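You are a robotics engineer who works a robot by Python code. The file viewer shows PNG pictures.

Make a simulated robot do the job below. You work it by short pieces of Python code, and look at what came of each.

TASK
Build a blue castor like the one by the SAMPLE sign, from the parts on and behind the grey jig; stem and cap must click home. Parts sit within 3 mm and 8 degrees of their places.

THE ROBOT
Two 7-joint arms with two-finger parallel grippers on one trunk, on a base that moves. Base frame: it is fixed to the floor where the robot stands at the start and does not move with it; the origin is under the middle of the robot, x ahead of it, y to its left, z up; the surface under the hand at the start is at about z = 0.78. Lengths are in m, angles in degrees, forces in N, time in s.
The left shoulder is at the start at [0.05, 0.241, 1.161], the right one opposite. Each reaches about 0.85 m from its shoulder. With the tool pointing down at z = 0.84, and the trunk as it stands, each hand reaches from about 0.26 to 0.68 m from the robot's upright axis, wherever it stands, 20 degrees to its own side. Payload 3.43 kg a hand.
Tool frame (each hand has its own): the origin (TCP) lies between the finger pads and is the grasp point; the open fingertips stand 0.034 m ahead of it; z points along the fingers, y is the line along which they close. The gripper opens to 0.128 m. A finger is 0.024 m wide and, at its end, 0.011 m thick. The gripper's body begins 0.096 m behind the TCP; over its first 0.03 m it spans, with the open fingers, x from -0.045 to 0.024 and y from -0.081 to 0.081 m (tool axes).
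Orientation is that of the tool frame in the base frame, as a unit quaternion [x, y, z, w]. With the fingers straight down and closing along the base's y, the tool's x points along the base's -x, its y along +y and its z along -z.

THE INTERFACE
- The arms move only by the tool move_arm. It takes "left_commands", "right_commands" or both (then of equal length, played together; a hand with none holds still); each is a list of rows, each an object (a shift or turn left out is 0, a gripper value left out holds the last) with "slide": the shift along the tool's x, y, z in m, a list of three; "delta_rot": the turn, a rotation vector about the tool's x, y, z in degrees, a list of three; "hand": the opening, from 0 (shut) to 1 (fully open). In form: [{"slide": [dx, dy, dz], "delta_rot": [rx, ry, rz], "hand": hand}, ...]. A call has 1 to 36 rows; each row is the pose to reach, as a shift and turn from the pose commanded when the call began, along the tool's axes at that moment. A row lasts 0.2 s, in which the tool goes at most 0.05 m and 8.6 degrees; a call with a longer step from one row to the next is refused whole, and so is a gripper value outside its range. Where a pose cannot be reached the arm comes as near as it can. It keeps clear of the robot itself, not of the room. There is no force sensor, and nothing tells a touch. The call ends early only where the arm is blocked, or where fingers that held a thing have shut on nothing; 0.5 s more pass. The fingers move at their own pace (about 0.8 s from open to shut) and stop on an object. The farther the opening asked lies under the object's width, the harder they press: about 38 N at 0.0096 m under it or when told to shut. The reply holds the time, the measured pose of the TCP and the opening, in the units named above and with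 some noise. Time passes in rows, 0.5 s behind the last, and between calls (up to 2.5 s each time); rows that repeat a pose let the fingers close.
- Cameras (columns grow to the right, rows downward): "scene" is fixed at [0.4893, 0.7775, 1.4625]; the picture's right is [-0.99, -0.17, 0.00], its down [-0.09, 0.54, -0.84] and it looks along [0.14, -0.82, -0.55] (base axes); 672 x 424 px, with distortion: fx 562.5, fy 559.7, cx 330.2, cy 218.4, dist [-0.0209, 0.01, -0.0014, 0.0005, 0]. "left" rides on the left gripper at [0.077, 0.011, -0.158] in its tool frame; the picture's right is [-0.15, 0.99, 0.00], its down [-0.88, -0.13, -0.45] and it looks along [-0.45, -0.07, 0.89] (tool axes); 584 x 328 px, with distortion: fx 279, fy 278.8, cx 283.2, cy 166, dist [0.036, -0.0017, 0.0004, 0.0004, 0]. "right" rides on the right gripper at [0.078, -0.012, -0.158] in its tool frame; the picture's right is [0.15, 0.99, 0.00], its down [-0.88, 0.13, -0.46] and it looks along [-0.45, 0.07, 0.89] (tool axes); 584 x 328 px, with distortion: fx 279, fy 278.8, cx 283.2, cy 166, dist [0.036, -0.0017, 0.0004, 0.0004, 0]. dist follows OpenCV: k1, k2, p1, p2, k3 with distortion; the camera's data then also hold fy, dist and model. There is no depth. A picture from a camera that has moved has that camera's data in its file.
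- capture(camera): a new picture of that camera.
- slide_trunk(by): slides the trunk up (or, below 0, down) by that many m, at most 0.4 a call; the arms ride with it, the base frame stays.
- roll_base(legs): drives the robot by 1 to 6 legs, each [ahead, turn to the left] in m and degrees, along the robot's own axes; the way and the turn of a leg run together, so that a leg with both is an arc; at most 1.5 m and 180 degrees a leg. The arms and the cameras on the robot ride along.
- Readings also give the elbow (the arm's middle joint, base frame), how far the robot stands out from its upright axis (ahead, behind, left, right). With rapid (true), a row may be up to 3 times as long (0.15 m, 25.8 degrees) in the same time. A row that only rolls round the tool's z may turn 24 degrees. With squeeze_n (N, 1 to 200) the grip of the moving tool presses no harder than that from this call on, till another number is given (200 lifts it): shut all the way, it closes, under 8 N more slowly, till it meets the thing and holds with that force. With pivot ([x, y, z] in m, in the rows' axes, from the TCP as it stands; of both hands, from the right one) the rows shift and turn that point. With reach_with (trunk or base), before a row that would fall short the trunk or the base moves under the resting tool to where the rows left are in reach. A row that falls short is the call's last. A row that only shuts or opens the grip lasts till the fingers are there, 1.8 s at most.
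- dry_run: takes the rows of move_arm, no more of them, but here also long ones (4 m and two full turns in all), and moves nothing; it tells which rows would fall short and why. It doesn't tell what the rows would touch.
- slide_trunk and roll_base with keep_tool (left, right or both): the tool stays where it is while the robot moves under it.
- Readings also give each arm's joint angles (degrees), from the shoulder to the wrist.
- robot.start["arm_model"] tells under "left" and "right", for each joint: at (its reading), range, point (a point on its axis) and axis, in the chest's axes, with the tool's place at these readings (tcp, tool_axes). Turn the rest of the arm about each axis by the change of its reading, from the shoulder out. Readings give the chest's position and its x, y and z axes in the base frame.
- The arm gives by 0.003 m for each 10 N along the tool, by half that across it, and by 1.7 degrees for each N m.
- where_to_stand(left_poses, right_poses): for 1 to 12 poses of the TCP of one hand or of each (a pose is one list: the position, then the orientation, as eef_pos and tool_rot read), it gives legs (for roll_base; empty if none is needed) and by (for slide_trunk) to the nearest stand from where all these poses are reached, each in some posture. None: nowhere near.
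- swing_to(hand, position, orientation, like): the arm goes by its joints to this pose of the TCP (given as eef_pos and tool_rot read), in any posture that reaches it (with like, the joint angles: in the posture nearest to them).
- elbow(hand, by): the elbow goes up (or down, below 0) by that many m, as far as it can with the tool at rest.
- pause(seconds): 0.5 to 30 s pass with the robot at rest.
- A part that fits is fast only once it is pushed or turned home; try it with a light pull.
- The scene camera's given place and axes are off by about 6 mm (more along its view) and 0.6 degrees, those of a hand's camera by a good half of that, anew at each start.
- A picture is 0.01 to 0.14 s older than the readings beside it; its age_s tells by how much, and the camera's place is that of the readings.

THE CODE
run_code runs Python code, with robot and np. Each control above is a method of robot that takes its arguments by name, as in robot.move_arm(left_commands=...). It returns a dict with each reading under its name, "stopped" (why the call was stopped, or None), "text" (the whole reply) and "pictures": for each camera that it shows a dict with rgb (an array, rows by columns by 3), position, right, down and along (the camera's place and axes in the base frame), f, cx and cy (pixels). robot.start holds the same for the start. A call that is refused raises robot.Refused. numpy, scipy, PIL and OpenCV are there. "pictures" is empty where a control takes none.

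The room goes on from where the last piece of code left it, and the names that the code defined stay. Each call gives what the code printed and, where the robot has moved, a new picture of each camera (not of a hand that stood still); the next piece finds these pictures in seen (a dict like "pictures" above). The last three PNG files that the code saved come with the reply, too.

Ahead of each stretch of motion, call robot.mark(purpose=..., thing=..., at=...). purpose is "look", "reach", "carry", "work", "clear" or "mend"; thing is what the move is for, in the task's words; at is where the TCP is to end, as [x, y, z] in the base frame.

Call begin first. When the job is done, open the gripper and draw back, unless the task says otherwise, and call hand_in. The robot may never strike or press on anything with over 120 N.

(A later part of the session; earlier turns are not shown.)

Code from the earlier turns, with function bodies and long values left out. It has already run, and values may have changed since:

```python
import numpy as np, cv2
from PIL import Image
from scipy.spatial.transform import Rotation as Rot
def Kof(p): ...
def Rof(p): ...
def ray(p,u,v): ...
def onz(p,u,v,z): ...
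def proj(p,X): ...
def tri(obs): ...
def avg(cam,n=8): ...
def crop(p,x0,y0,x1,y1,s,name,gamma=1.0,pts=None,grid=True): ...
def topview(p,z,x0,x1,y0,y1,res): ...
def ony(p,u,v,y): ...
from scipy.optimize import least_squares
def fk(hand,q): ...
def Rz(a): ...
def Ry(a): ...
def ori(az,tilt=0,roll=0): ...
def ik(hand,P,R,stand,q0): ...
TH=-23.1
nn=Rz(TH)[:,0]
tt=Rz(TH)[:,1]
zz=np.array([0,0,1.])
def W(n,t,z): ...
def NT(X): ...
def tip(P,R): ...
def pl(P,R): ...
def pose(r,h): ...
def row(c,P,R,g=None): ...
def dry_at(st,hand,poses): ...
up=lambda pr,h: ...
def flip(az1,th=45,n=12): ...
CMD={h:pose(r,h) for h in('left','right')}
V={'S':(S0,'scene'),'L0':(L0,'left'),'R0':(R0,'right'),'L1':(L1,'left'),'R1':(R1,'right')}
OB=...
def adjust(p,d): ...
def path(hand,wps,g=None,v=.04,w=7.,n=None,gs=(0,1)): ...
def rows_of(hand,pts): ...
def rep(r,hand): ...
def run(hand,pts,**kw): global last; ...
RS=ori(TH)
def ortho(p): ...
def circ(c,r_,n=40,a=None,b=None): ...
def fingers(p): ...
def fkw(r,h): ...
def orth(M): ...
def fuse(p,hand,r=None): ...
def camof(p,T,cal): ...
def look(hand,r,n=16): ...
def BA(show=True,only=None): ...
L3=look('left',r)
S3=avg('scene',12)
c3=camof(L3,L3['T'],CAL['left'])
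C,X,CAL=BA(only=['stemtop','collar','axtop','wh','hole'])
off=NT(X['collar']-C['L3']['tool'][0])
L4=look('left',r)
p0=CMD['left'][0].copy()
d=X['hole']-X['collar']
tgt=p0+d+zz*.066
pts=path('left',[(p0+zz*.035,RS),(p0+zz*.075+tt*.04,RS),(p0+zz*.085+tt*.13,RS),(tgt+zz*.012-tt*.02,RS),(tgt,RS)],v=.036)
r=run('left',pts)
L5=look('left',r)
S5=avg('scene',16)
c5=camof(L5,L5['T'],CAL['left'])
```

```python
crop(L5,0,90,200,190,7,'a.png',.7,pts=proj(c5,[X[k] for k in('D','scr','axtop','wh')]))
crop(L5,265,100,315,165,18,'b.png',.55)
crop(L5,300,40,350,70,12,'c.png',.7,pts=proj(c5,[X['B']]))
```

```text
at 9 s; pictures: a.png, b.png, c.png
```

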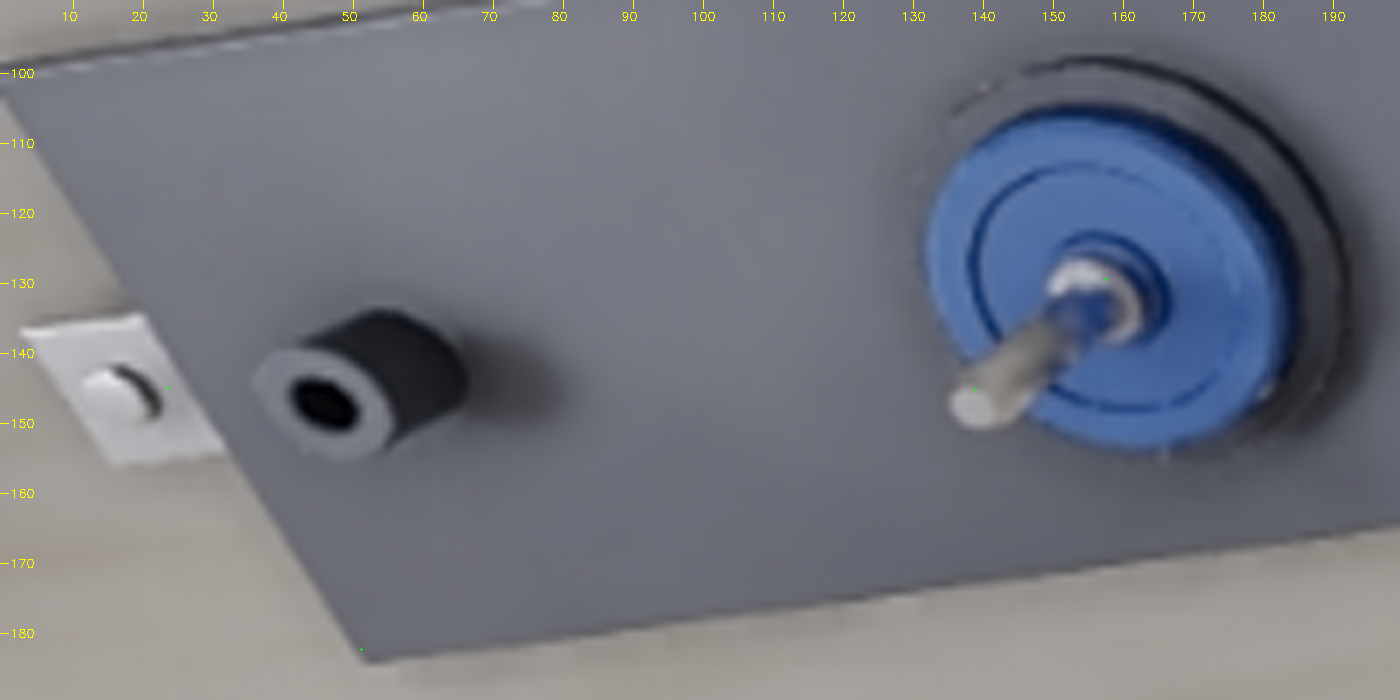

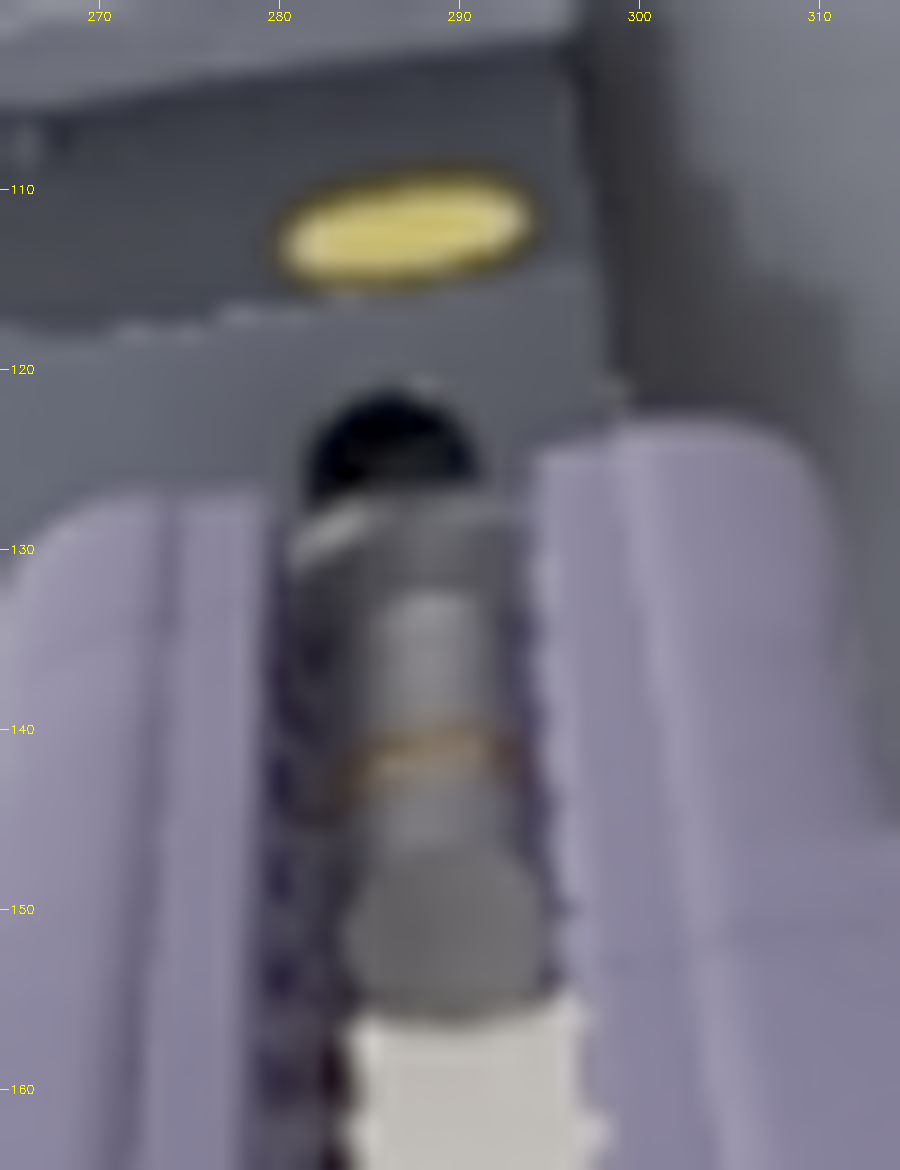

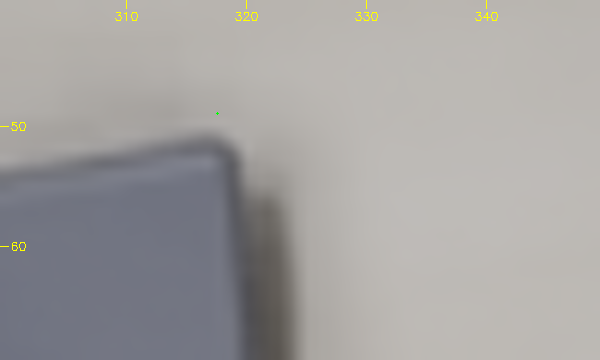

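```python
def shift(pa,pb,uv,h=9):
    g=lambda p:p['rgbf'].mean(2).astype(np.float32)
    A,B=g(pa),g(pb);T=cv2.getRectSubPix(A,(2*h+1,2*h+1),tuple(map(float,uv[:2])));T=(T-T.mean())/T.std()
    def f(d):
        Q=cv2.getRectSubPix(B,(2*h+1,2*h+1),(float(uv[0]+d[0]),float(uv[1]+d[1])));return ((Q-Q.mean())/Q.std()-T).ravel()
    best=min(((np.sum(f((a,b))**2),a,b) for a in range(-8,9) for b in range(-8,9)))
    s=least_squares(lambda d:f(d-100),np.array(best[1:])+100.01,diff_step=1e-3);return tuple(np.array(uv[:2])+s.x-100)
V['L4']=(L4,'left');OB['L4']={k:shift(L3,L4,OB['L3'][k]) for k in('C','axtop','wh','scr')};print(OB['L4'])
V['L5']=(L5,'left')
OB['L5']=dict(B=(318.7,51.8),D=(51.5,184.6),A=(326.8,147.6,.6),scr=(15.5,146.3),axtop=(138.5,147.7),wh=(157.2,131.6),hole=(286.3,126.0,.3),dot=(287,112.3),b2=(297.6,114,.6),b3=(268,118.4,.8),b4=(245,117,.6),b4f=(249,135.6),b5=(240.5,111.5,.6),ah=(264,107.8))
C,X,CAL=BA()
T4=C['L4']['tool'];T5=C['L5']['tool']
st_top=onz(C['L4'],289.2,151.6,X['stemtop'][2]);st_col=onz(C['L4'],288.0,127.6,X['collar'][2]-.0005)+nn*.009
print('stem now',NT(st_top),NT(st_col))
for nm,P_ in(('top',st_top),('col',st_col),('col0',X['collar'])):
    loc=T4[1].T@(P_-T4[0]);now=T5[0]+T5[1]@loc;print(nm,loc,'to hole',NT(X['hole']-now))
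print('tool axis',NT(T5[1][:,2]),'cmd-act',NT(CMD['left'][0]-T5[0]))
print('holder',NT(onz(C['L5'],46,147.3,.8035)),'hole dia',np.linalg.norm(onz(C['L5'],281.4,126.5,X['hole'][2])-onz(C['L5'],291.2,125.3,X['hole'][2])))
```

```text
{'C': (np.float64(233.17463015980258), np.float64(74.74489703867013)), 'axtop': (np.float64(477.55080558218435), np.float64(134.6850316969788)), 'wh': (np.float64(444.22205998959737), np.float64(114.15658014845957)), 'scr': (np.float64(231.81433437923886), np.float64(137.5414128289775))}
scene [-2.7433  1.8897 -2.5407] [ 0.1822 -0.2653  0.1589]
left [-2.9751  0.0964 -2.4271] [-0.2056 -0.145  -0.0618]
right [2.3631 4.3693 9.0675] [-0.0848  0.1332 -0.034 ]
fing [-1.2172  0.7561 -0.0518] [-0.5  0.5 -0.   0.4  0.5 -0.3  0.1 -0.7  0.2 -0.2 -0.1  0.1  0.3  0.1
  0.1  1.  -0.1 -0.4 -0.8 -0.3]
S [-0.  0. -0. -0.  0.  0.] 
L0 [ 0.2  0.4 -0.   0.3 -0.1  0.3] [0.1914 0.2364 1.1038]
R0 [-0.4 -0.3 -0.1 -0.2  0.3 -0.1] [0.4409 0.0074 1.1191]
L1 [ 0.1 -0.2  0.2 -0.2 -0.2  0.2] [0.3486 0.2392 1.1046]
R1 [ 0.4  0.8  0.3  0.3 -0.3 -0.1] [ 0.5542 -0.0306  1.1192]
L2 [-0.1 -1.1 -0.2 -0.1  0.1 -0.4] [0.552  0.2244 0.892 ]
L3 [ 1.6 -0.4  0.7 -0.  -0.1 -0.3] [0.555  0.2273 0.8403]
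L4 [-0.6 -0.2 -0.1 -0.1  0.  -0. ] [0.5554 0.2282 0.8415]
L5 [-1.1  1.  -0.8  0.2  0.2  0. ] [0.5545 0.4755 0.9083]
A [0.6038 0.5125 0.7863] {'S': (0.0, -0.0), 'R1': (-0.3, 0.3), 'L5': (0.2, -0.7)}
B [0.5057 0.5118 0.7863] {'S': (-0.7, 0.1), 'R1': (-0.1, 0.0), 'L5': (-0.3, -0.3)}
C [0.5061 0.1936 0.7862] {'S': (-0.3, -0.3), 'L0': (0.4, 0.1), 'R0': (0.2, -0.2), 'L1': (-0.4, 0.1), 'R1': (0.3, 0.3), 'L2': (-0.1, 0.1), 'L3': (-0.0, -0.1), 'L4': (-0.1, -0.1)}
D [0.6038 0.194  0.7862] {'S': (-0.0, 0.2), 'R0': (-0.4, 0.2), 'L1': (0.3, 0.3), 'L5': (-0.2, -0.3)}
stemtop [0.555  0.2278 0.8267] {'S': (0.0, -0.5), 'R0': (0.1, -0.3), 'L1': (0.1, -0.3), 'R1': (-0.0, -0.0), 'L2': (0.1, -0.0), 'L3': (0.1, -0.0)}
collar [0.5548 0.2279 0.8059] {'S': (0.1, 0.3), 'L1': (-0.0, -0.1), 'L2': (-0.0, 0.2), 'L3': (-0.0, 0.1)}
axtop [0.555  0.3424 0.8408] {'S': (0.1, 0.4), 'L1': (-0.1, -0.0), 'R1': (0.3, 0.3), 'L2': (0.1, 0.1), 'L3': (0.1, -0.1), 'L4': (0.1, -0.2), 'L5': (0.0, -0.4)}
wh [0.5548 0.3428 0.8007] {'S': (0.2, -0.2), 'L1': (0.0, 0.0), 'R1': (-0.1, 0.4), 'L2': (-0.4, 0.2), 'L3': (-0.1, 0.5), 'L4': (-0.2, 0.2), 'L5': (0.0, -0.4)}
hole [0.5549 0.4738 0.8397] {'S': (0.1, 0.1), 'L1': (0.1, -0.0), 'R1': (-0.1, 0.3), 'L5': (-0.0, -0.0)}
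dot [0.5459 0.4759 0.8302] {'S': (0.1, 0.1), 'L1': (-0.0, 0.1), 'L5': (0.0, 0.0)}
cap [ 0.6723 -0.0266  0.7888] {'S': (-0.0, -0.0), 'R0': (-0.1, -0.1), 'R1': (0.1, 0.1)}
b1 [0.563  0.4846 0.8394] {'S': (0.2, 0.1), 'L1': (0.1, 0.3), 'R1': (-0.1, -0.0)}
b2 [0.5458 0.4845 0.8395] {'S': (-0.4, -0.2), 'L1': (0.4, -0.0), 'R1': (-0.1, -0.3), 'L5': (-0.4, -0.1)}
b3 [0.5467 0.4593 0.8374] {'S': (0.1, 0.0), 'L5': (0.1, 0.1)}
b4 [0.5464 0.4379 0.8258] {'S': (0.3, -0.0), 'L1': (0.6, -0.5), 'R1': (0.4, -0.7), 'L2': (-0.1, 0.4), 'L5': (0.2, 0.6)}
b4f [0.5638 0.438  0.8261] {'S': (0.3, 0.1), 'L1': (-0.1, 0.2), 'R1': (0.1, -0.1), 'L2': (-0.0, -0.1), 'L5': (0.2, 0.1)}
b5 [0.5463 0.4314 0.8068] {'S': (-0.0, -0.1), 'L1': (-0.9, -1.4), 'R1': (0.1, -0.3), 'L2': (0.2, 0.1), 'L5': (0.4, 0.8)}
ah [0.5458 0.454  0.8042] {'S': (-0.2, -0.1), 'L1': (-0.5, 0.6), 'L2': (-0.0, -0.3), 'L5': (0.1, -0.1)}
scr [0.5549 0.1808 0.7851] {'L1': (0.1, 1.1), 'L2': (-0.1, -0.8), 'L3': (-0.0, 0.1), 'L4': (0.0, -0.0), 'L5': (0.1, 0.4)}
stem now [0.5558 0.228  0.8267] [0.555  0.2289 0.8054]
top [-0.0004 -0.0002  0.0148] to hole [-0.0001 -0.0015 -0.0538]
col [0.0003 0.0006 0.0361] to hole [ 0.0007 -0.0024 -0.0325]
col0 [ 0.0005 -0.0004  0.0356] to hole [ 0.001  -0.0014 -0.033 ]
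tool axis [-0.0009  0.003  -1.    ] cmd-act [-0.0008 -0.0004 -0.0005]
holder [0.5546 0.229  0.8035] hole dia 0.008477313738534314
at 9 s; pictures: none, as the robot has not moved
```

```python
def pnp(p,obs,cal=None,w=(.0006,.06)):
    cal=CAL[p['hand']] if cal is None else cal
    mk=lambda d:camof(p,(p['T'][0]+d[:3]*w[0],Rot.from_rotvec(d[3:]*np.radians(w[1])).as_matrix()@p['T'][1]),cal)
    ks=list(obs)
    s=least_squares(lambda d:np.r_[d,((proj(mk(d),[X[k] for k in ks])-np.array([obs[k][:2] for k in ks]))/.35).ravel()],np.zeros(6),loss='soft_l1',f_scale=2)
    c=mk(s.x);print('pnp',NT(c['tool'][0]),'cmd-act',NT(p['cmd'][0]-c['tool'][0])*1000,'res',(s.fun[6:]*.35).round(1));return c
def track(ca,pb,ks,h=7):
    cb=camof(pb,pb['T'],CAL[pb['hand']]);out={}
    A=ca['rgbf'].mean(2).astype(np.float32);B=pb['rgbf'].mean(2).astype(np.float32)
    from scipy.ndimage import map_coordinates
    for k in ks:
        g=np.linspace(-h,h,21)*.001;G=np.array([X[k]+a*nn+b*tt for a in g for b in g])
        ua=proj(ca,G);ub=proj(cb,G);T=map_coordinates(A,ua.T[::-1],order=1);T=(T-T.mean())/T.std()
        def f(d):
            Q=map_coordinates(B.astype(float),(ub+d).T[::-1],order=1,mode='nearest');return (Q-Q.mean())/(Q.std()+1e-6)-T
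        best=min(((np.sum(f(np.array((a,b)))**2),a,b) for a in range(-5,6) for b in range(-5,6)))
        s=least_squares(f,np.array(best[1:])+.01);out[k]=tuple(proj(cb,X[k])[0]+s.x)
    return out
p0=CMD['left'][0].copy();p1=p0+W(.00045,-.00165,-.008);tgt=p1.copy();tgt[2]=.8875
robot.mark(purpose='carry',thing='stem',at=tgt.tolist())
r=run('left',[(p1,RS,None)]+[(p1+(tgt-p1)*s,RS,None) for s in(.25,.5,.75,1)])
L6=look('left',r);S6=avg('scene',16)
c6=pnp(L6,track(C['L5'],L6,['B','D','wh']))
crop(L6,215,55,355,190,8,'a.png',.6,pts=proj(c6,[X[k] for k in('A','B','b2','b4','b4f','b5','ah','dot')]))
crop(S6,230,305,305,385,13,'c.png',.5)
```

```text
t 10.3 stop None NT [0.555  0.4741 0.888 ] err mm [0.8371 0.6033 0.5   ] rot [ 0.11  0.02 -0.08] w 0.0095 q [89.1, 50.9, -95.3, 83.7, -90.0, 84.1, -160.2] chest [0.1242, -0.0117, 1.1598]
pnp [0.5558 0.4731 0.8886] cmd-act [-1.6248  0.3248 -1.1055] res [ 0.1  0.  -0.2 -0.1 -0.1  0.2]
at 10 s; pictures: scene, left, a.png, c.png
```

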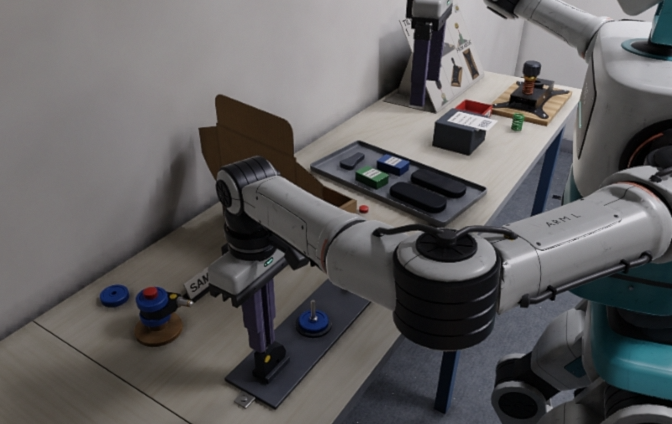

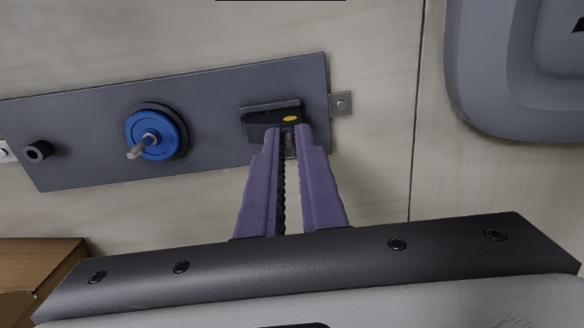

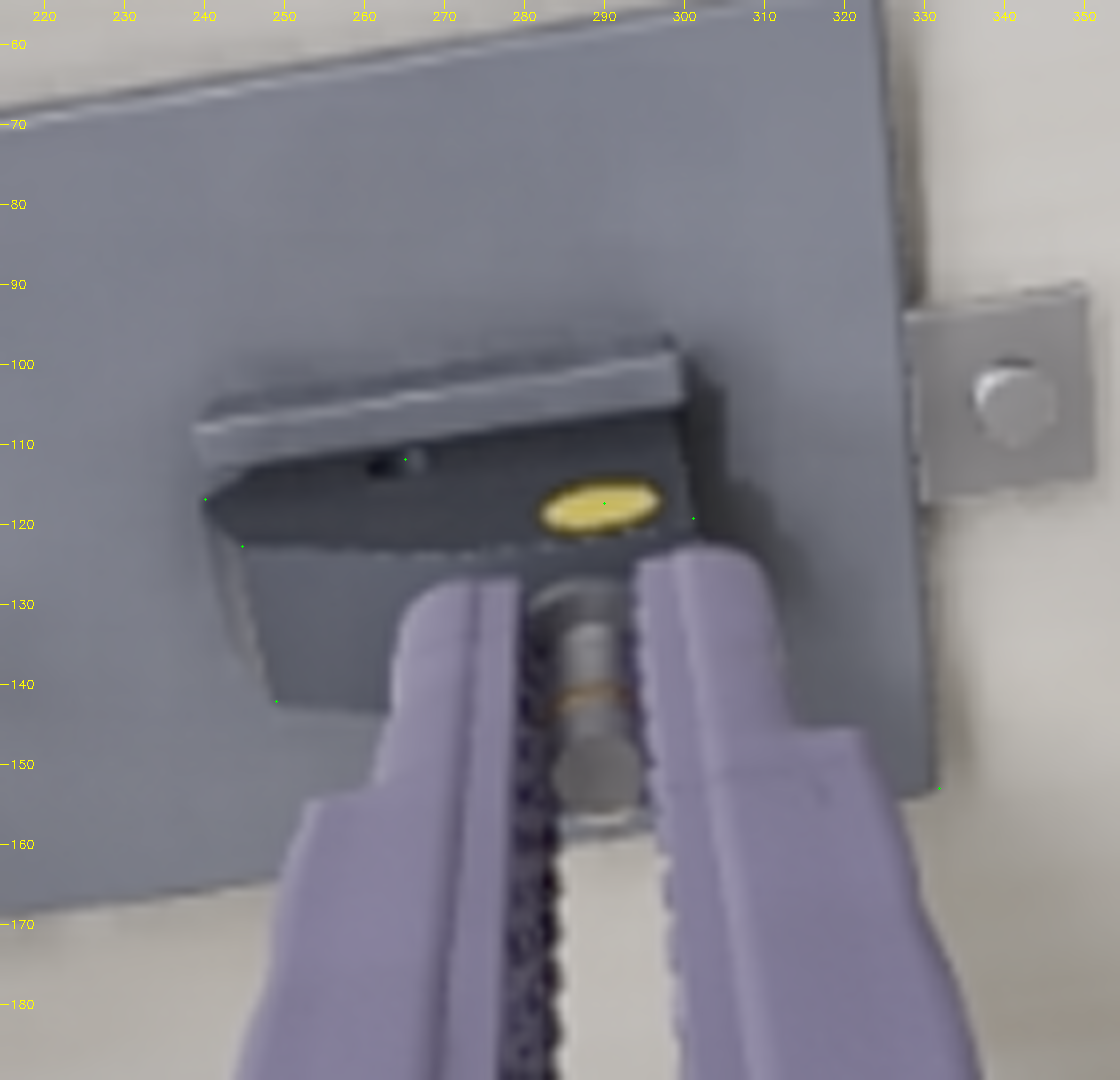

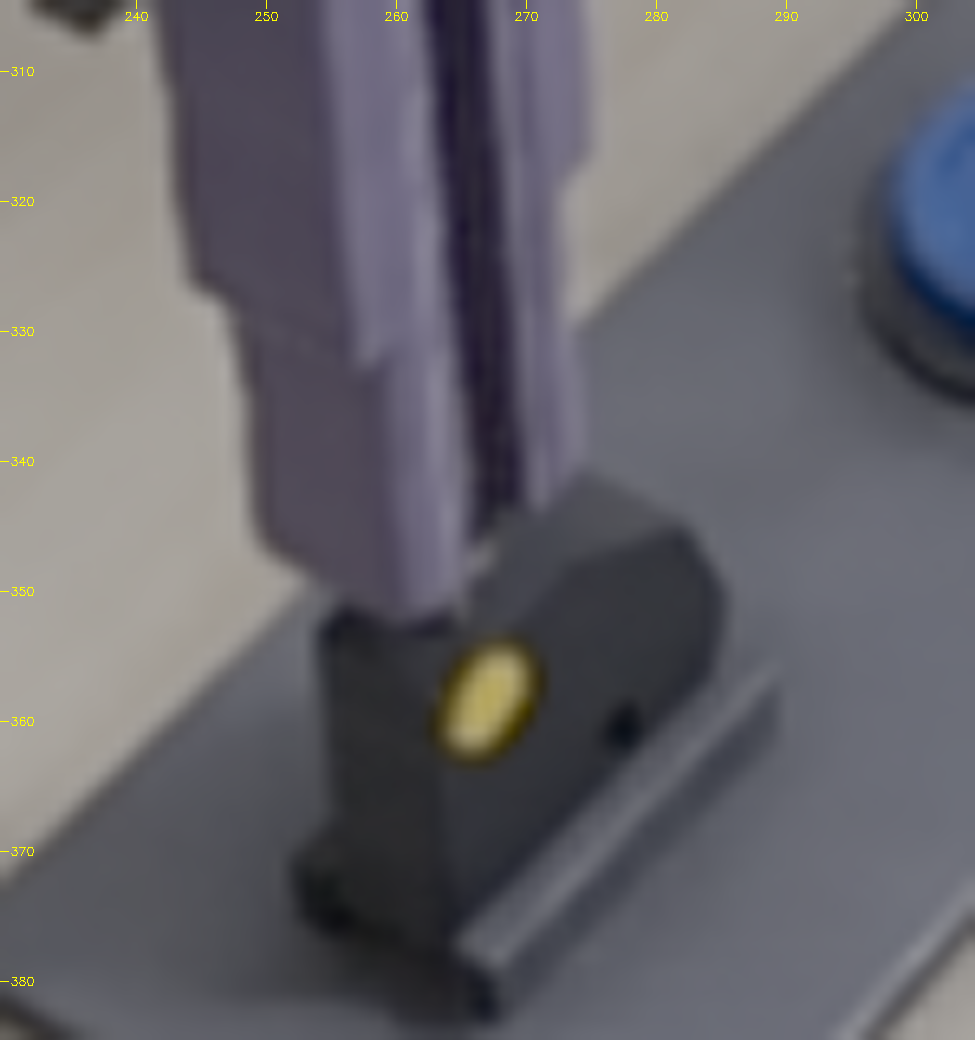

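```python
p0=CMD['left'][0].copy();p1=p0+W(-.0006,.0004,0)
def atz(p,z): return np.array([p[0],p[1],z])
robot.mark(purpose='work',thing='stem',at=atz(p1,.877).tolist())
r=run('left',[(atz(p1,z),RS,None) for z in(.884,.880,.876,.873,.870,.8675)])
L7=look('left',r);S7=avg('scene',16)
c7=pnp(L7,track(C['L5'],L7,['B','D','wh']))
crop(L7,215,55,355,190,8,'a.png',.6,pts=proj(c7,[X[k] for k in('A','B','b2','b4','b4f','b5','ah','dot')]))
crop(S7,230,305,305,385,13,'c.png',.5)
```

```text
t 11.7 stop None NT [0.5541 0.4755 0.8767] err mm [0.4941 1.6493 9.2   ] rot [ 0.14 -0.09  0.03] w 0.0095 q [87.7, 50.6, -95.4, 83.0, -90.6, 82.8, -160.5] chest [0.1235, -0.0117, 1.1604]
pnp [0.5554 0.4733 0.8782] cmd-act [ -1.8507   0.5412 -10.7144] res [ 0.   0.2 -0.2 -0.  -0.   0.1]
at 12 s; pictures: scene, left, a.png, c.png
```

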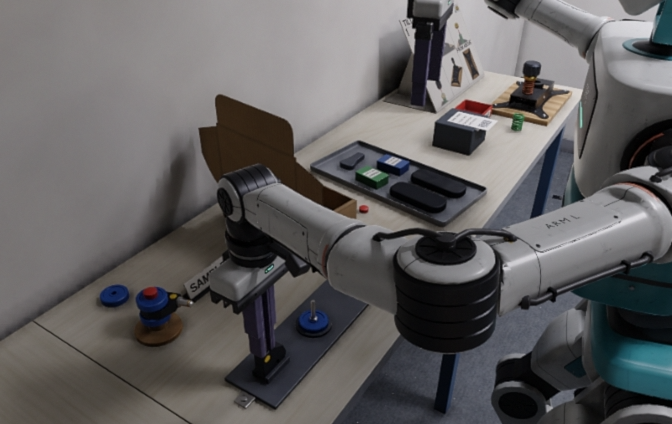

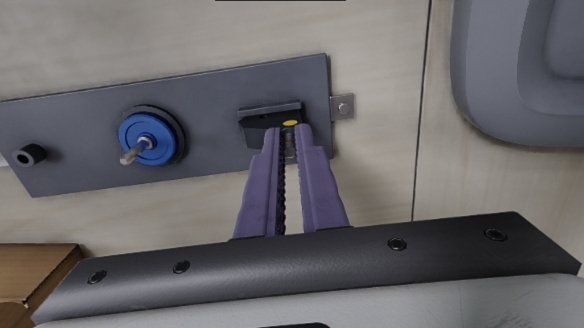

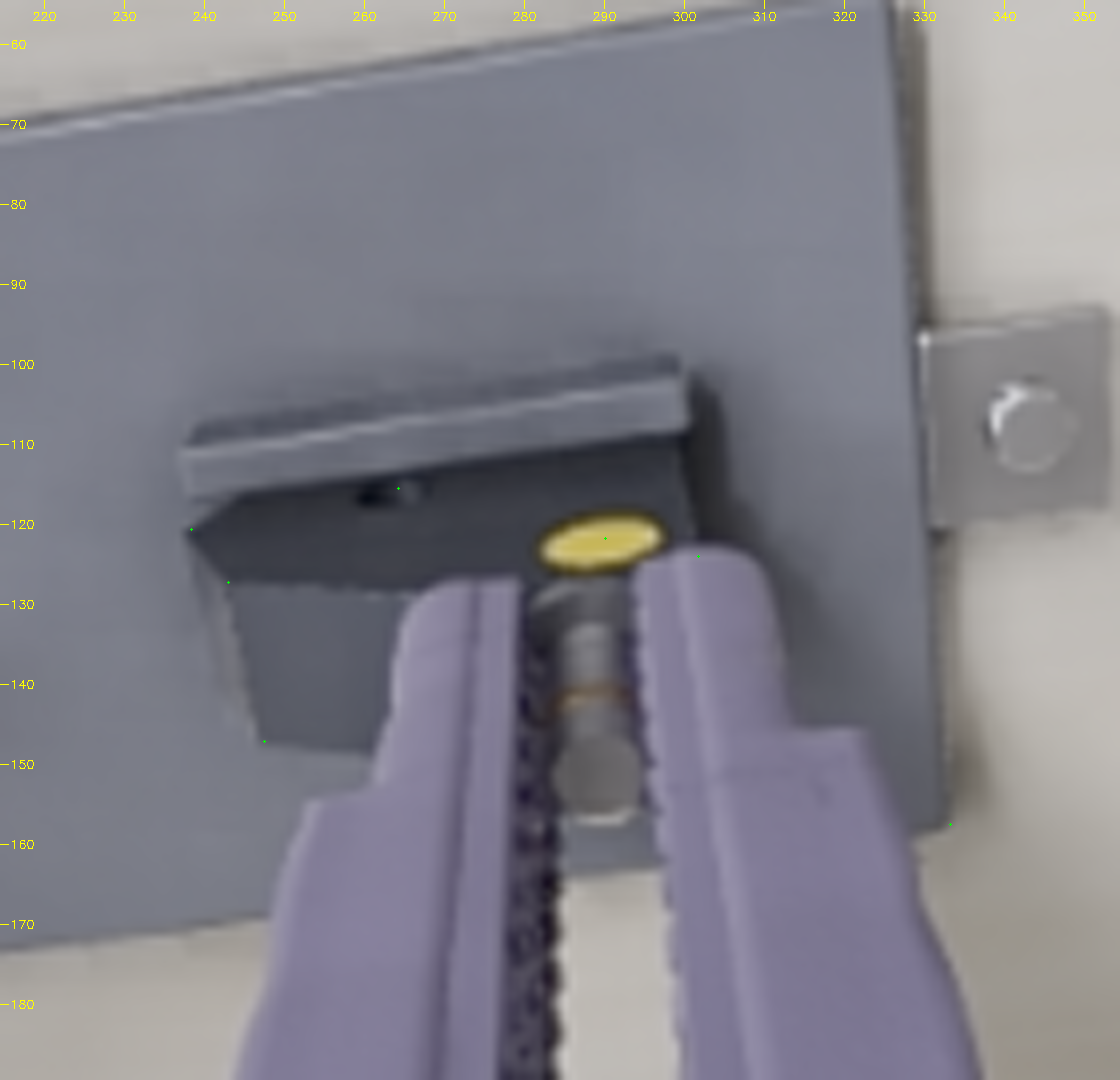

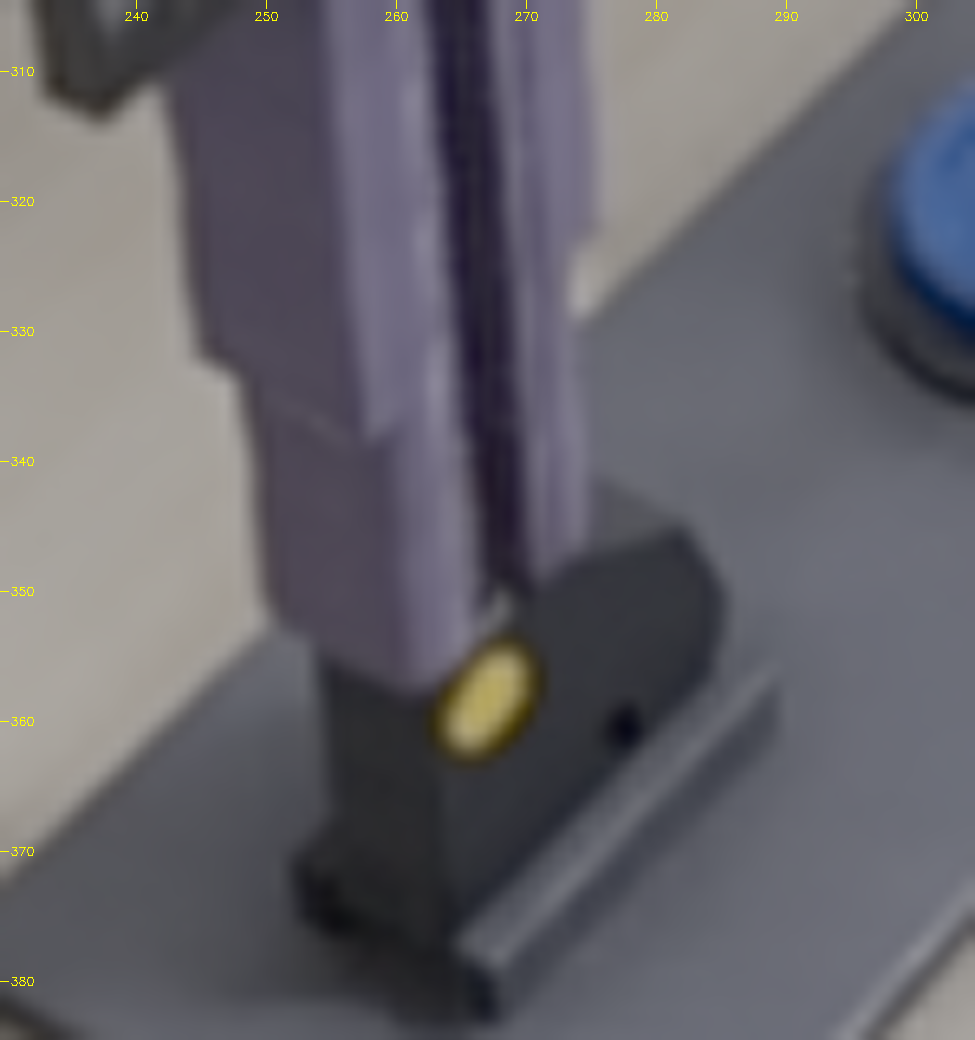

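```python
r=run('left',[(atz(p1,z),RS,None) for z in(.865,.863)])
L8=look('left',r)
c8=pnp(L8,track(C['L5'],L8,['B','D','wh']))
print(shift(L7,L8,(289.5,122.3),5),shift(L7,L8,(289,148),7),shift(L7,L8,(342.7,108),9),shift(L7,L8,(26,159),9))
```

```text
t 12.3 stop None NT [0.5554 0.4726 0.878 ] err mm [ 1.8416 -1.2549 15.    ] rot [-0.02 -0.47  0.03] w 0.0096 q [87.6, 50.8, -95.3, 83.2, -90.8, 82.4, -160.5] chest [0.1231, -0.012, 1.1603]
pnp [0.556  0.4732 0.8775] cmd-act [ -2.4314   0.6865 -14.4952] res [ 0.1  0.2  0.1 -0.1  0.  -0. ]
(np.float64(289.3941095946233), np.float64(122.09145590343135)) (np.float64(289.122168387383), np.float64(148.27118928621172)) (np.float64(342.72089934347673), np.float64(108.03219901054948)) (np.float64(24.664543602371566), np.float64(158.3226761147585))
at 12 s; pictures: scene
```

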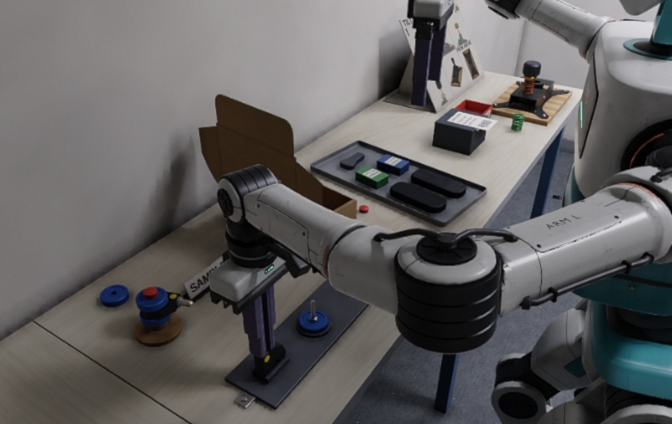

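```python
robot.mark(purpose='work',thing='stem',at=atz(p1,.8825).tolist())
r=run('left',[(atz(p1,z),RS,None) for z in(.869,.875,.879,.882)])
L9=look('left',r);S9=avg('scene',16)
c9=pnp(L9,track(C['L5'],L9,['B','D','wh']))
print(shift(L7,L9,(289.5,122.3),5),shift(L7,L9,(243,125),6),shift(S7,S9,(266.8,358.5),4),shift(S7,S9,(281,348),5))
crop(L9,215,55,355,190,8,'a.png',.6,pts=proj(c9,[X[k] for k in('A','B','b2','b4','b4f','b5','ah','dot')]))
crop(S9,230,305,305,385,13,'c.png',.5)
```

```text
t 13.5 stop None NT [0.5543 0.4727 0.8824] err mm [ 0.7256 -1.1873  0.4   ] rot [ 0.05 -0.22  0.14] w 0.0095 q [88.3, 51.1, -95.0, 83.8, -90.6, 83.5, -160.2] chest [0.125, -0.0111, 1.161]
pnp [0.5555 0.4734 0.8829] cmd-act [-1.9406  0.4482 -0.919 ] res [ 0.2  0.2 -0.2 -0.   0.  -0. ]
(np.float64(289.4038834570713), np.float64(122.0886638376958)) (np.float64(242.57660000460083), np.float64(124.56466630512102)) (np.float64(266.59926963634507), np.float64(356.0947079822623)) (np.float64(280.8641220707351), np.float64(345.7087640683056))
at 14 s; pictures: scene, left, a.png, c.png
```

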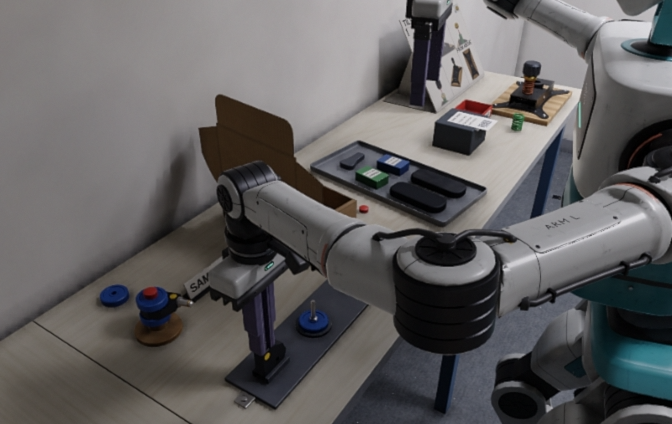

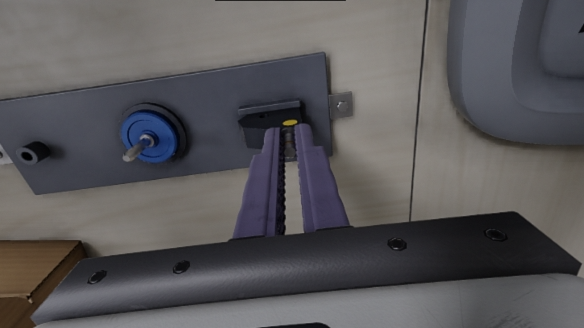

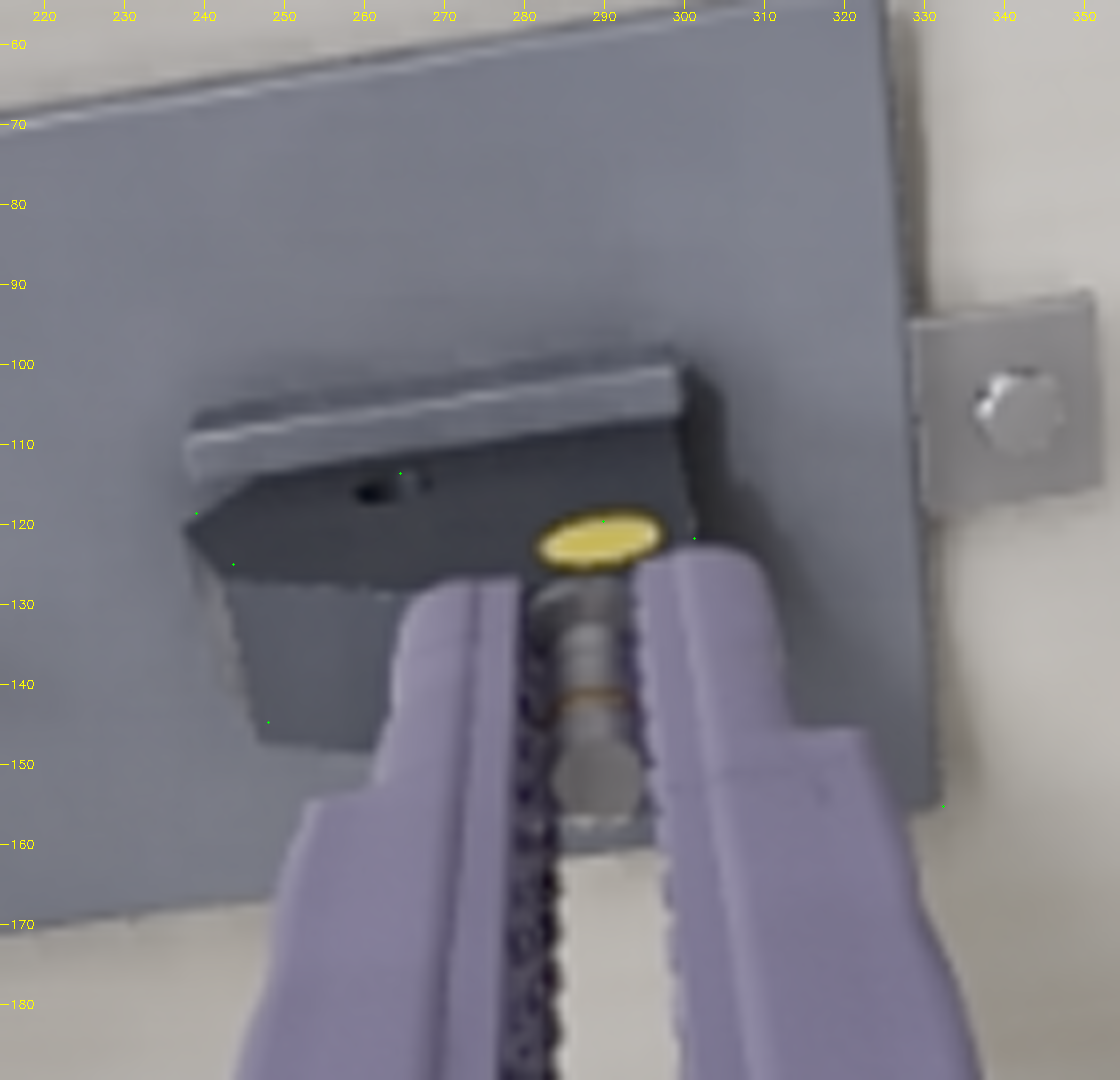

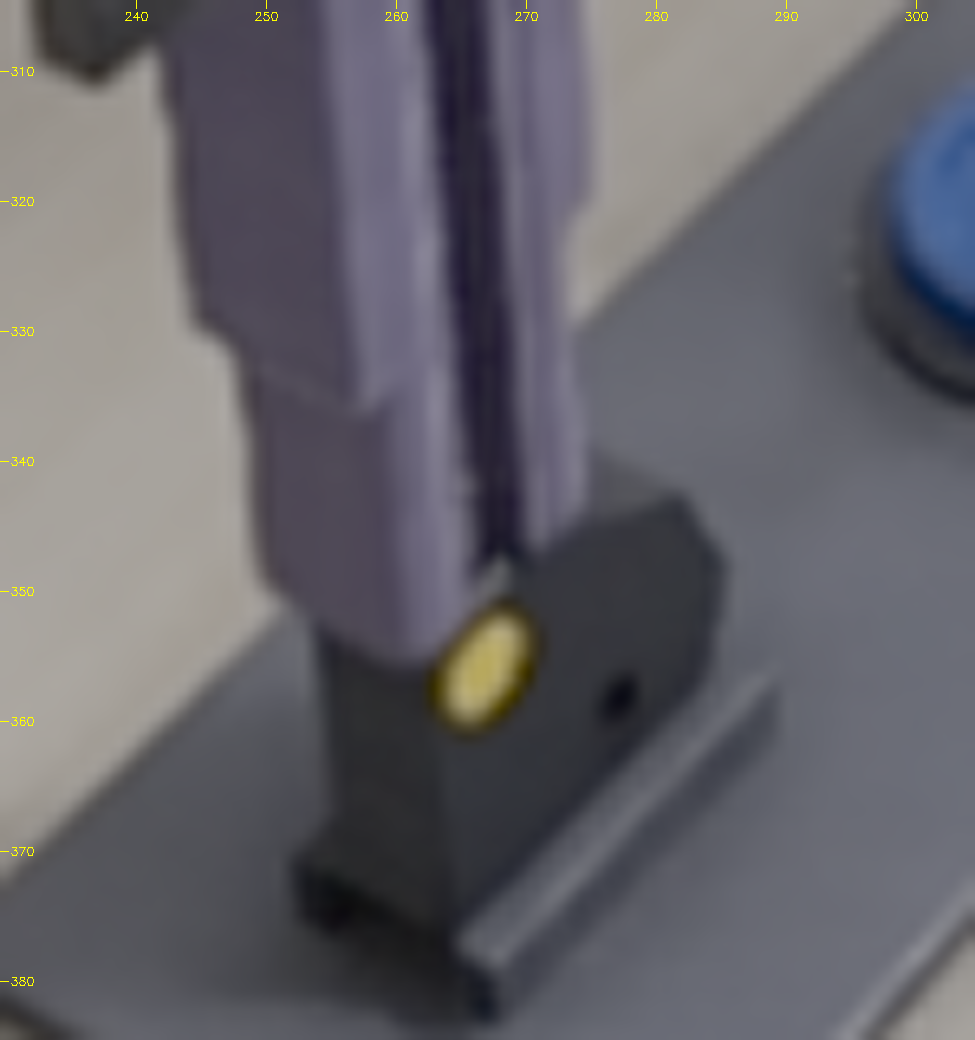

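```python
def onn(p,u,v,n):
    d=ray(p,u,v);o=p['position'];return o+d*(n-o@nn)/(d@nn)
def sideview(p,n,t0,t1,z0,z1,res=.0001,gamma=.5):
    ts=np.arange(t1,t0,-res);zs=np.arange(z1,z0,-res);Z,T=np.meshgrid(zs,ts,indexing='ij')
    G=n*nn+T.reshape(-1,1)*tt+Z.reshape(-1,1)*zz;m=proj(p,G).reshape(Z.shape+(2,)).astype(np.float32)
    a=cv2.remap(p['rgbf'].astype(np.float32),m[...,0],m[...,1],cv2.INTER_CUBIC).clip(0,255);a=(255*(a/255)**gamma).astype(np.uint8).copy()
    for t in np.arange(t0,t1,.01): x=int((t1-t)/res);cv2.line(a,(x,0),(x,10),(255,255,0));cv2.putText(a,'%.2f'%t,(x-14,22),0,.4,(255,255,0))
    for z in np.arange(z0,z1,.01): y=int((z1-z)/res);cv2.line(a,(0,y),(10,y),(255,255,0));cv2.putText(a,'%.2f'%z,(12,y+4),0,.4,(255,255,0))
    return a
s9=adjust(ortho(S9),CAL['scene'])
Image.fromarray(np.hstack([sideview(p,.546,.42,.50,.78,.86,.00016) for p in(C['S'],C['L1'],c9)])).save('a.png')
```

```text
at 14 s; pictures: a.png
```

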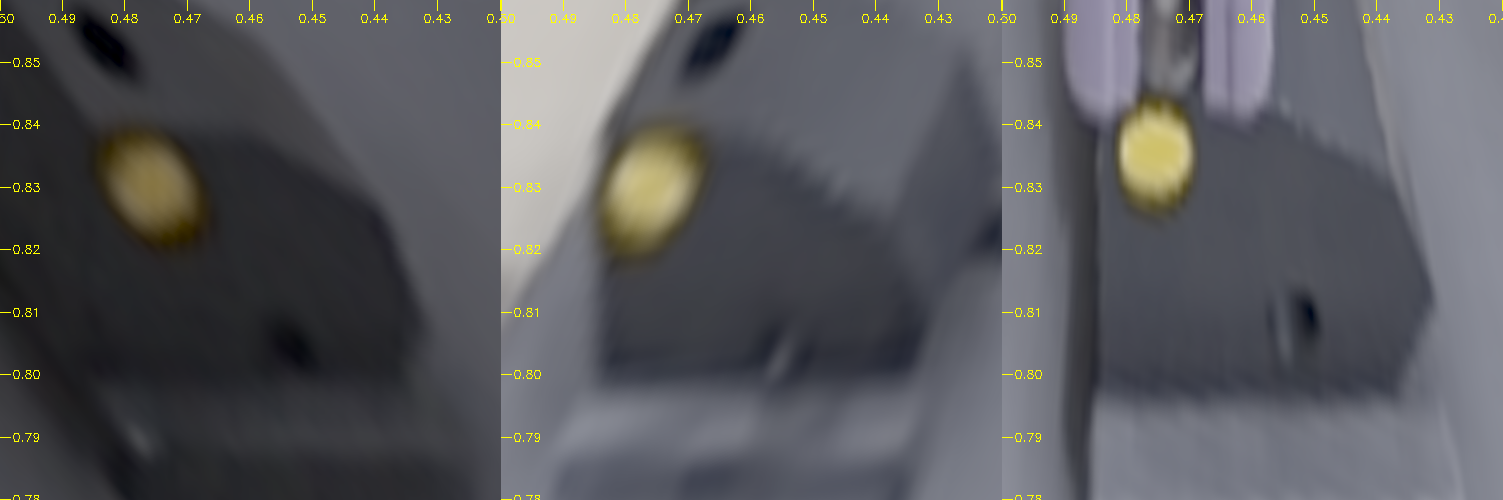

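```python
RB=ori(TH,45);PB=W(.559,.4573,.807)-RB[:,2]*.034
def endp(n,t,z,R): return (W(n,t,z)-R[:,2]*.034,R)
robot.mark(purpose='clear',thing='stem',at=atz(p1,.8765).tolist())
r=run('left',[(atz(p1,.879),RS,None),(atz(p1,.8763),RS,None),(atz(p1,.8763),RS,.3)])
pts=path('left',[endp(.554,.470,.849,ori(TH,10)),endp(.553,.4575,.842,ori(TH,25)),endp(.554,.4573,.822,ori(TH,38)),(PB+zz*.001-nn*.001,RB)],g=.6,gs=(0,.3),w=6.5,v=.02)
t_=robot.dry_run(left_commands=rows_of('left',pts))['text'];print(len(pts),t_)
if 'every' in t_:
    robot.mark(purpose='reach',thing='castor body',at=PB.tolist())
    r=run('left',pts)
    L10=look('left',r);S10=avg('scene',16)
    c10=camof(L10,L10['T'],CAL['left']);print(NT(L10['T'][0]))
    crop(L10,205,80,375,230,7,'a.png',.6,pts=proj(c10,[X[k] for k in('A','B','b2','b3','b4','b4f','b5','ah','dot')]))
    crop(S10,230,305,325,400,11,'c.png',.5)
```

```text
t 14.6 stop None NT [0.5539 0.4735 0.8767] err mm [ 0.3725 -0.3595  0.4   ] rot [ 0.07 -0.34  0.14] w 0.0384 q [87.6, 51.0, -95.1, 83.8, -90.9, 82.7, -160.0] chest [0.1248, -0.011, 1.161]
9 every row is in reach
t 16.8 stop None NT [0.5352 0.4562 0.8313] err mm [ 1.2839 -1.1295 -0.7416] rot [0.25 0.19 0.12] w 0.0753 q [66.0, 76.0, -96.0, 118.4, -152.7, 35.6, -118.2] chest [0.1248, -0.0111, 1.161]
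[0.5355 0.4556 0.8322]
at 17 s; pictures: scene, left, a.png, c.png
```

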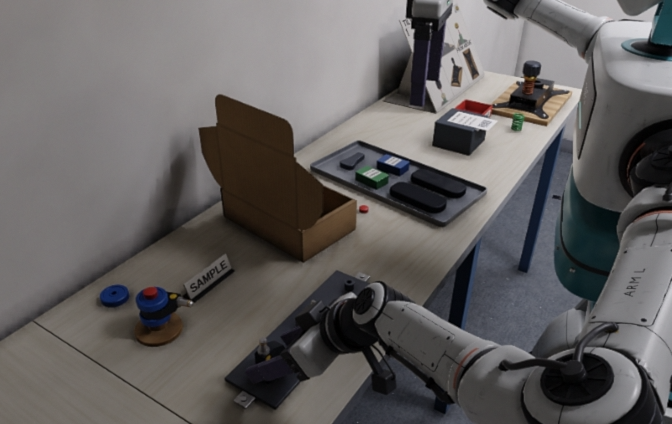

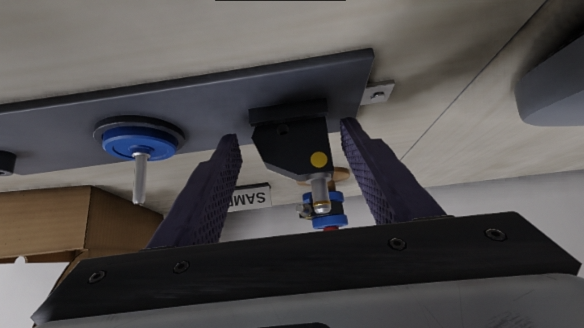

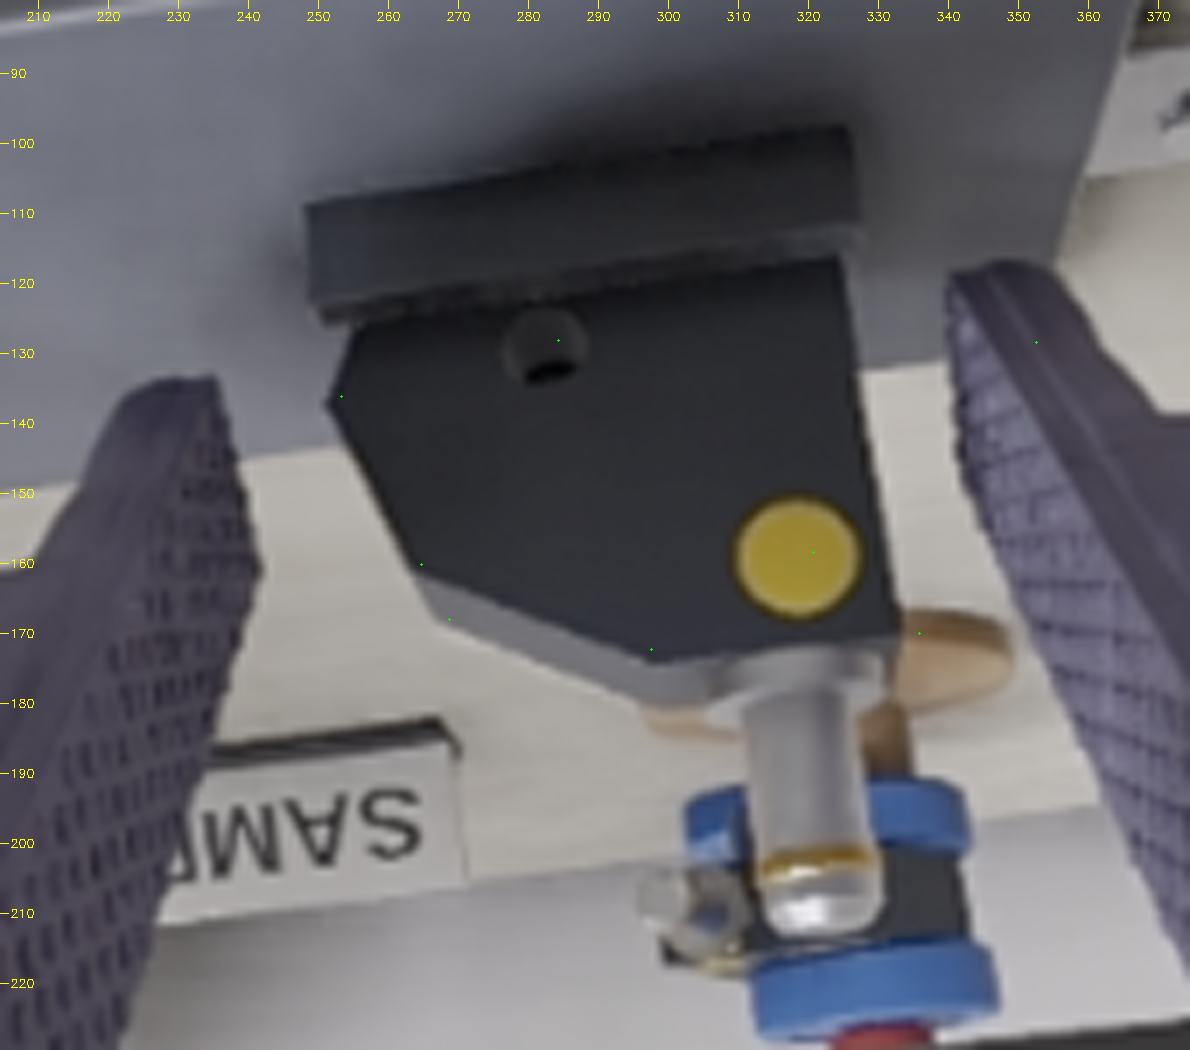

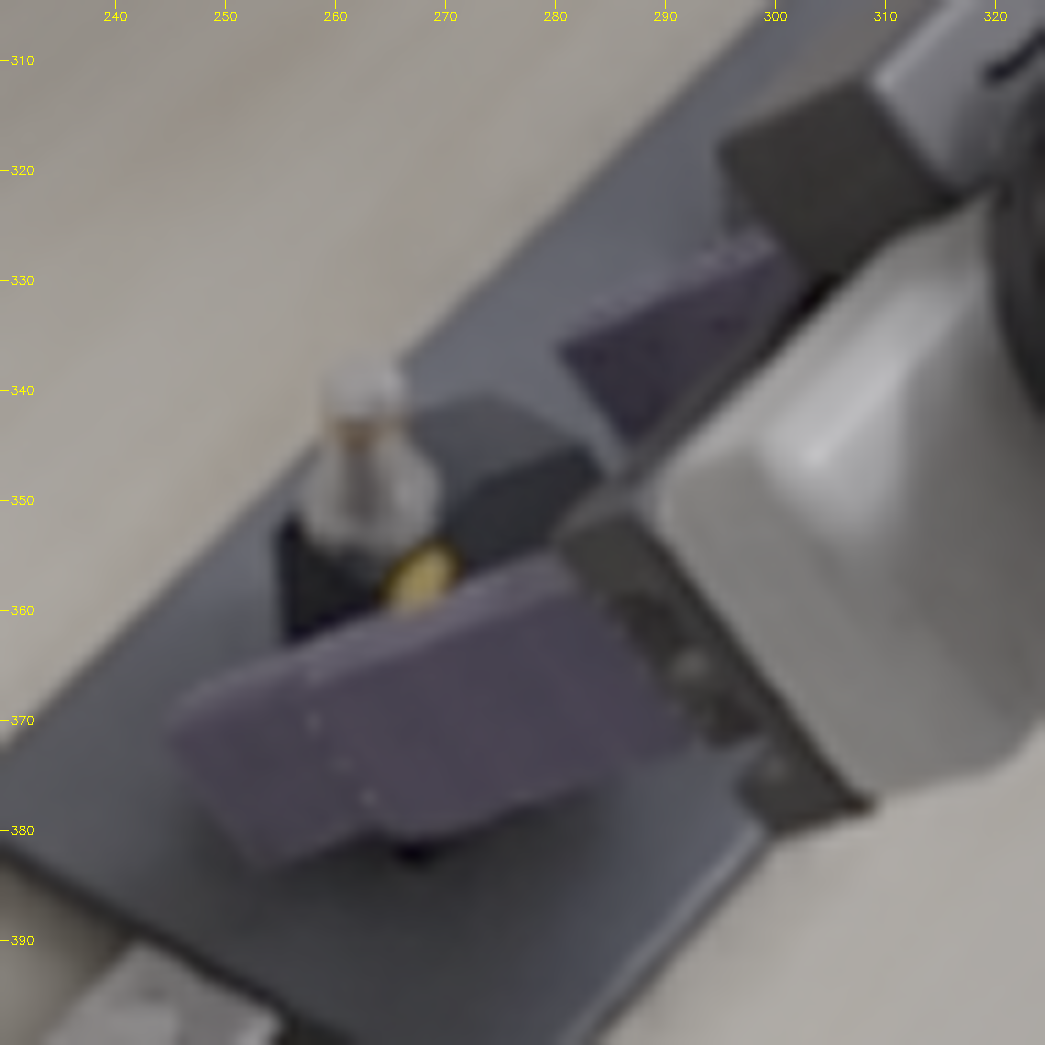

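```python
crop(L10,85,105,195,215,9,'a.png',.6,pts=proj(c10,np.vstack([[X['axtop']],circ(X['wh'],.0185,16)])))
crop(L10,285,155,360,240,13,'b.png',.6)
crop(L10,345,35,405,110,10,'c.png',.6,pts=proj(c10,[X['B']]))
```

```text
at 17 s; pictures: a.png, b.png, c.png
```

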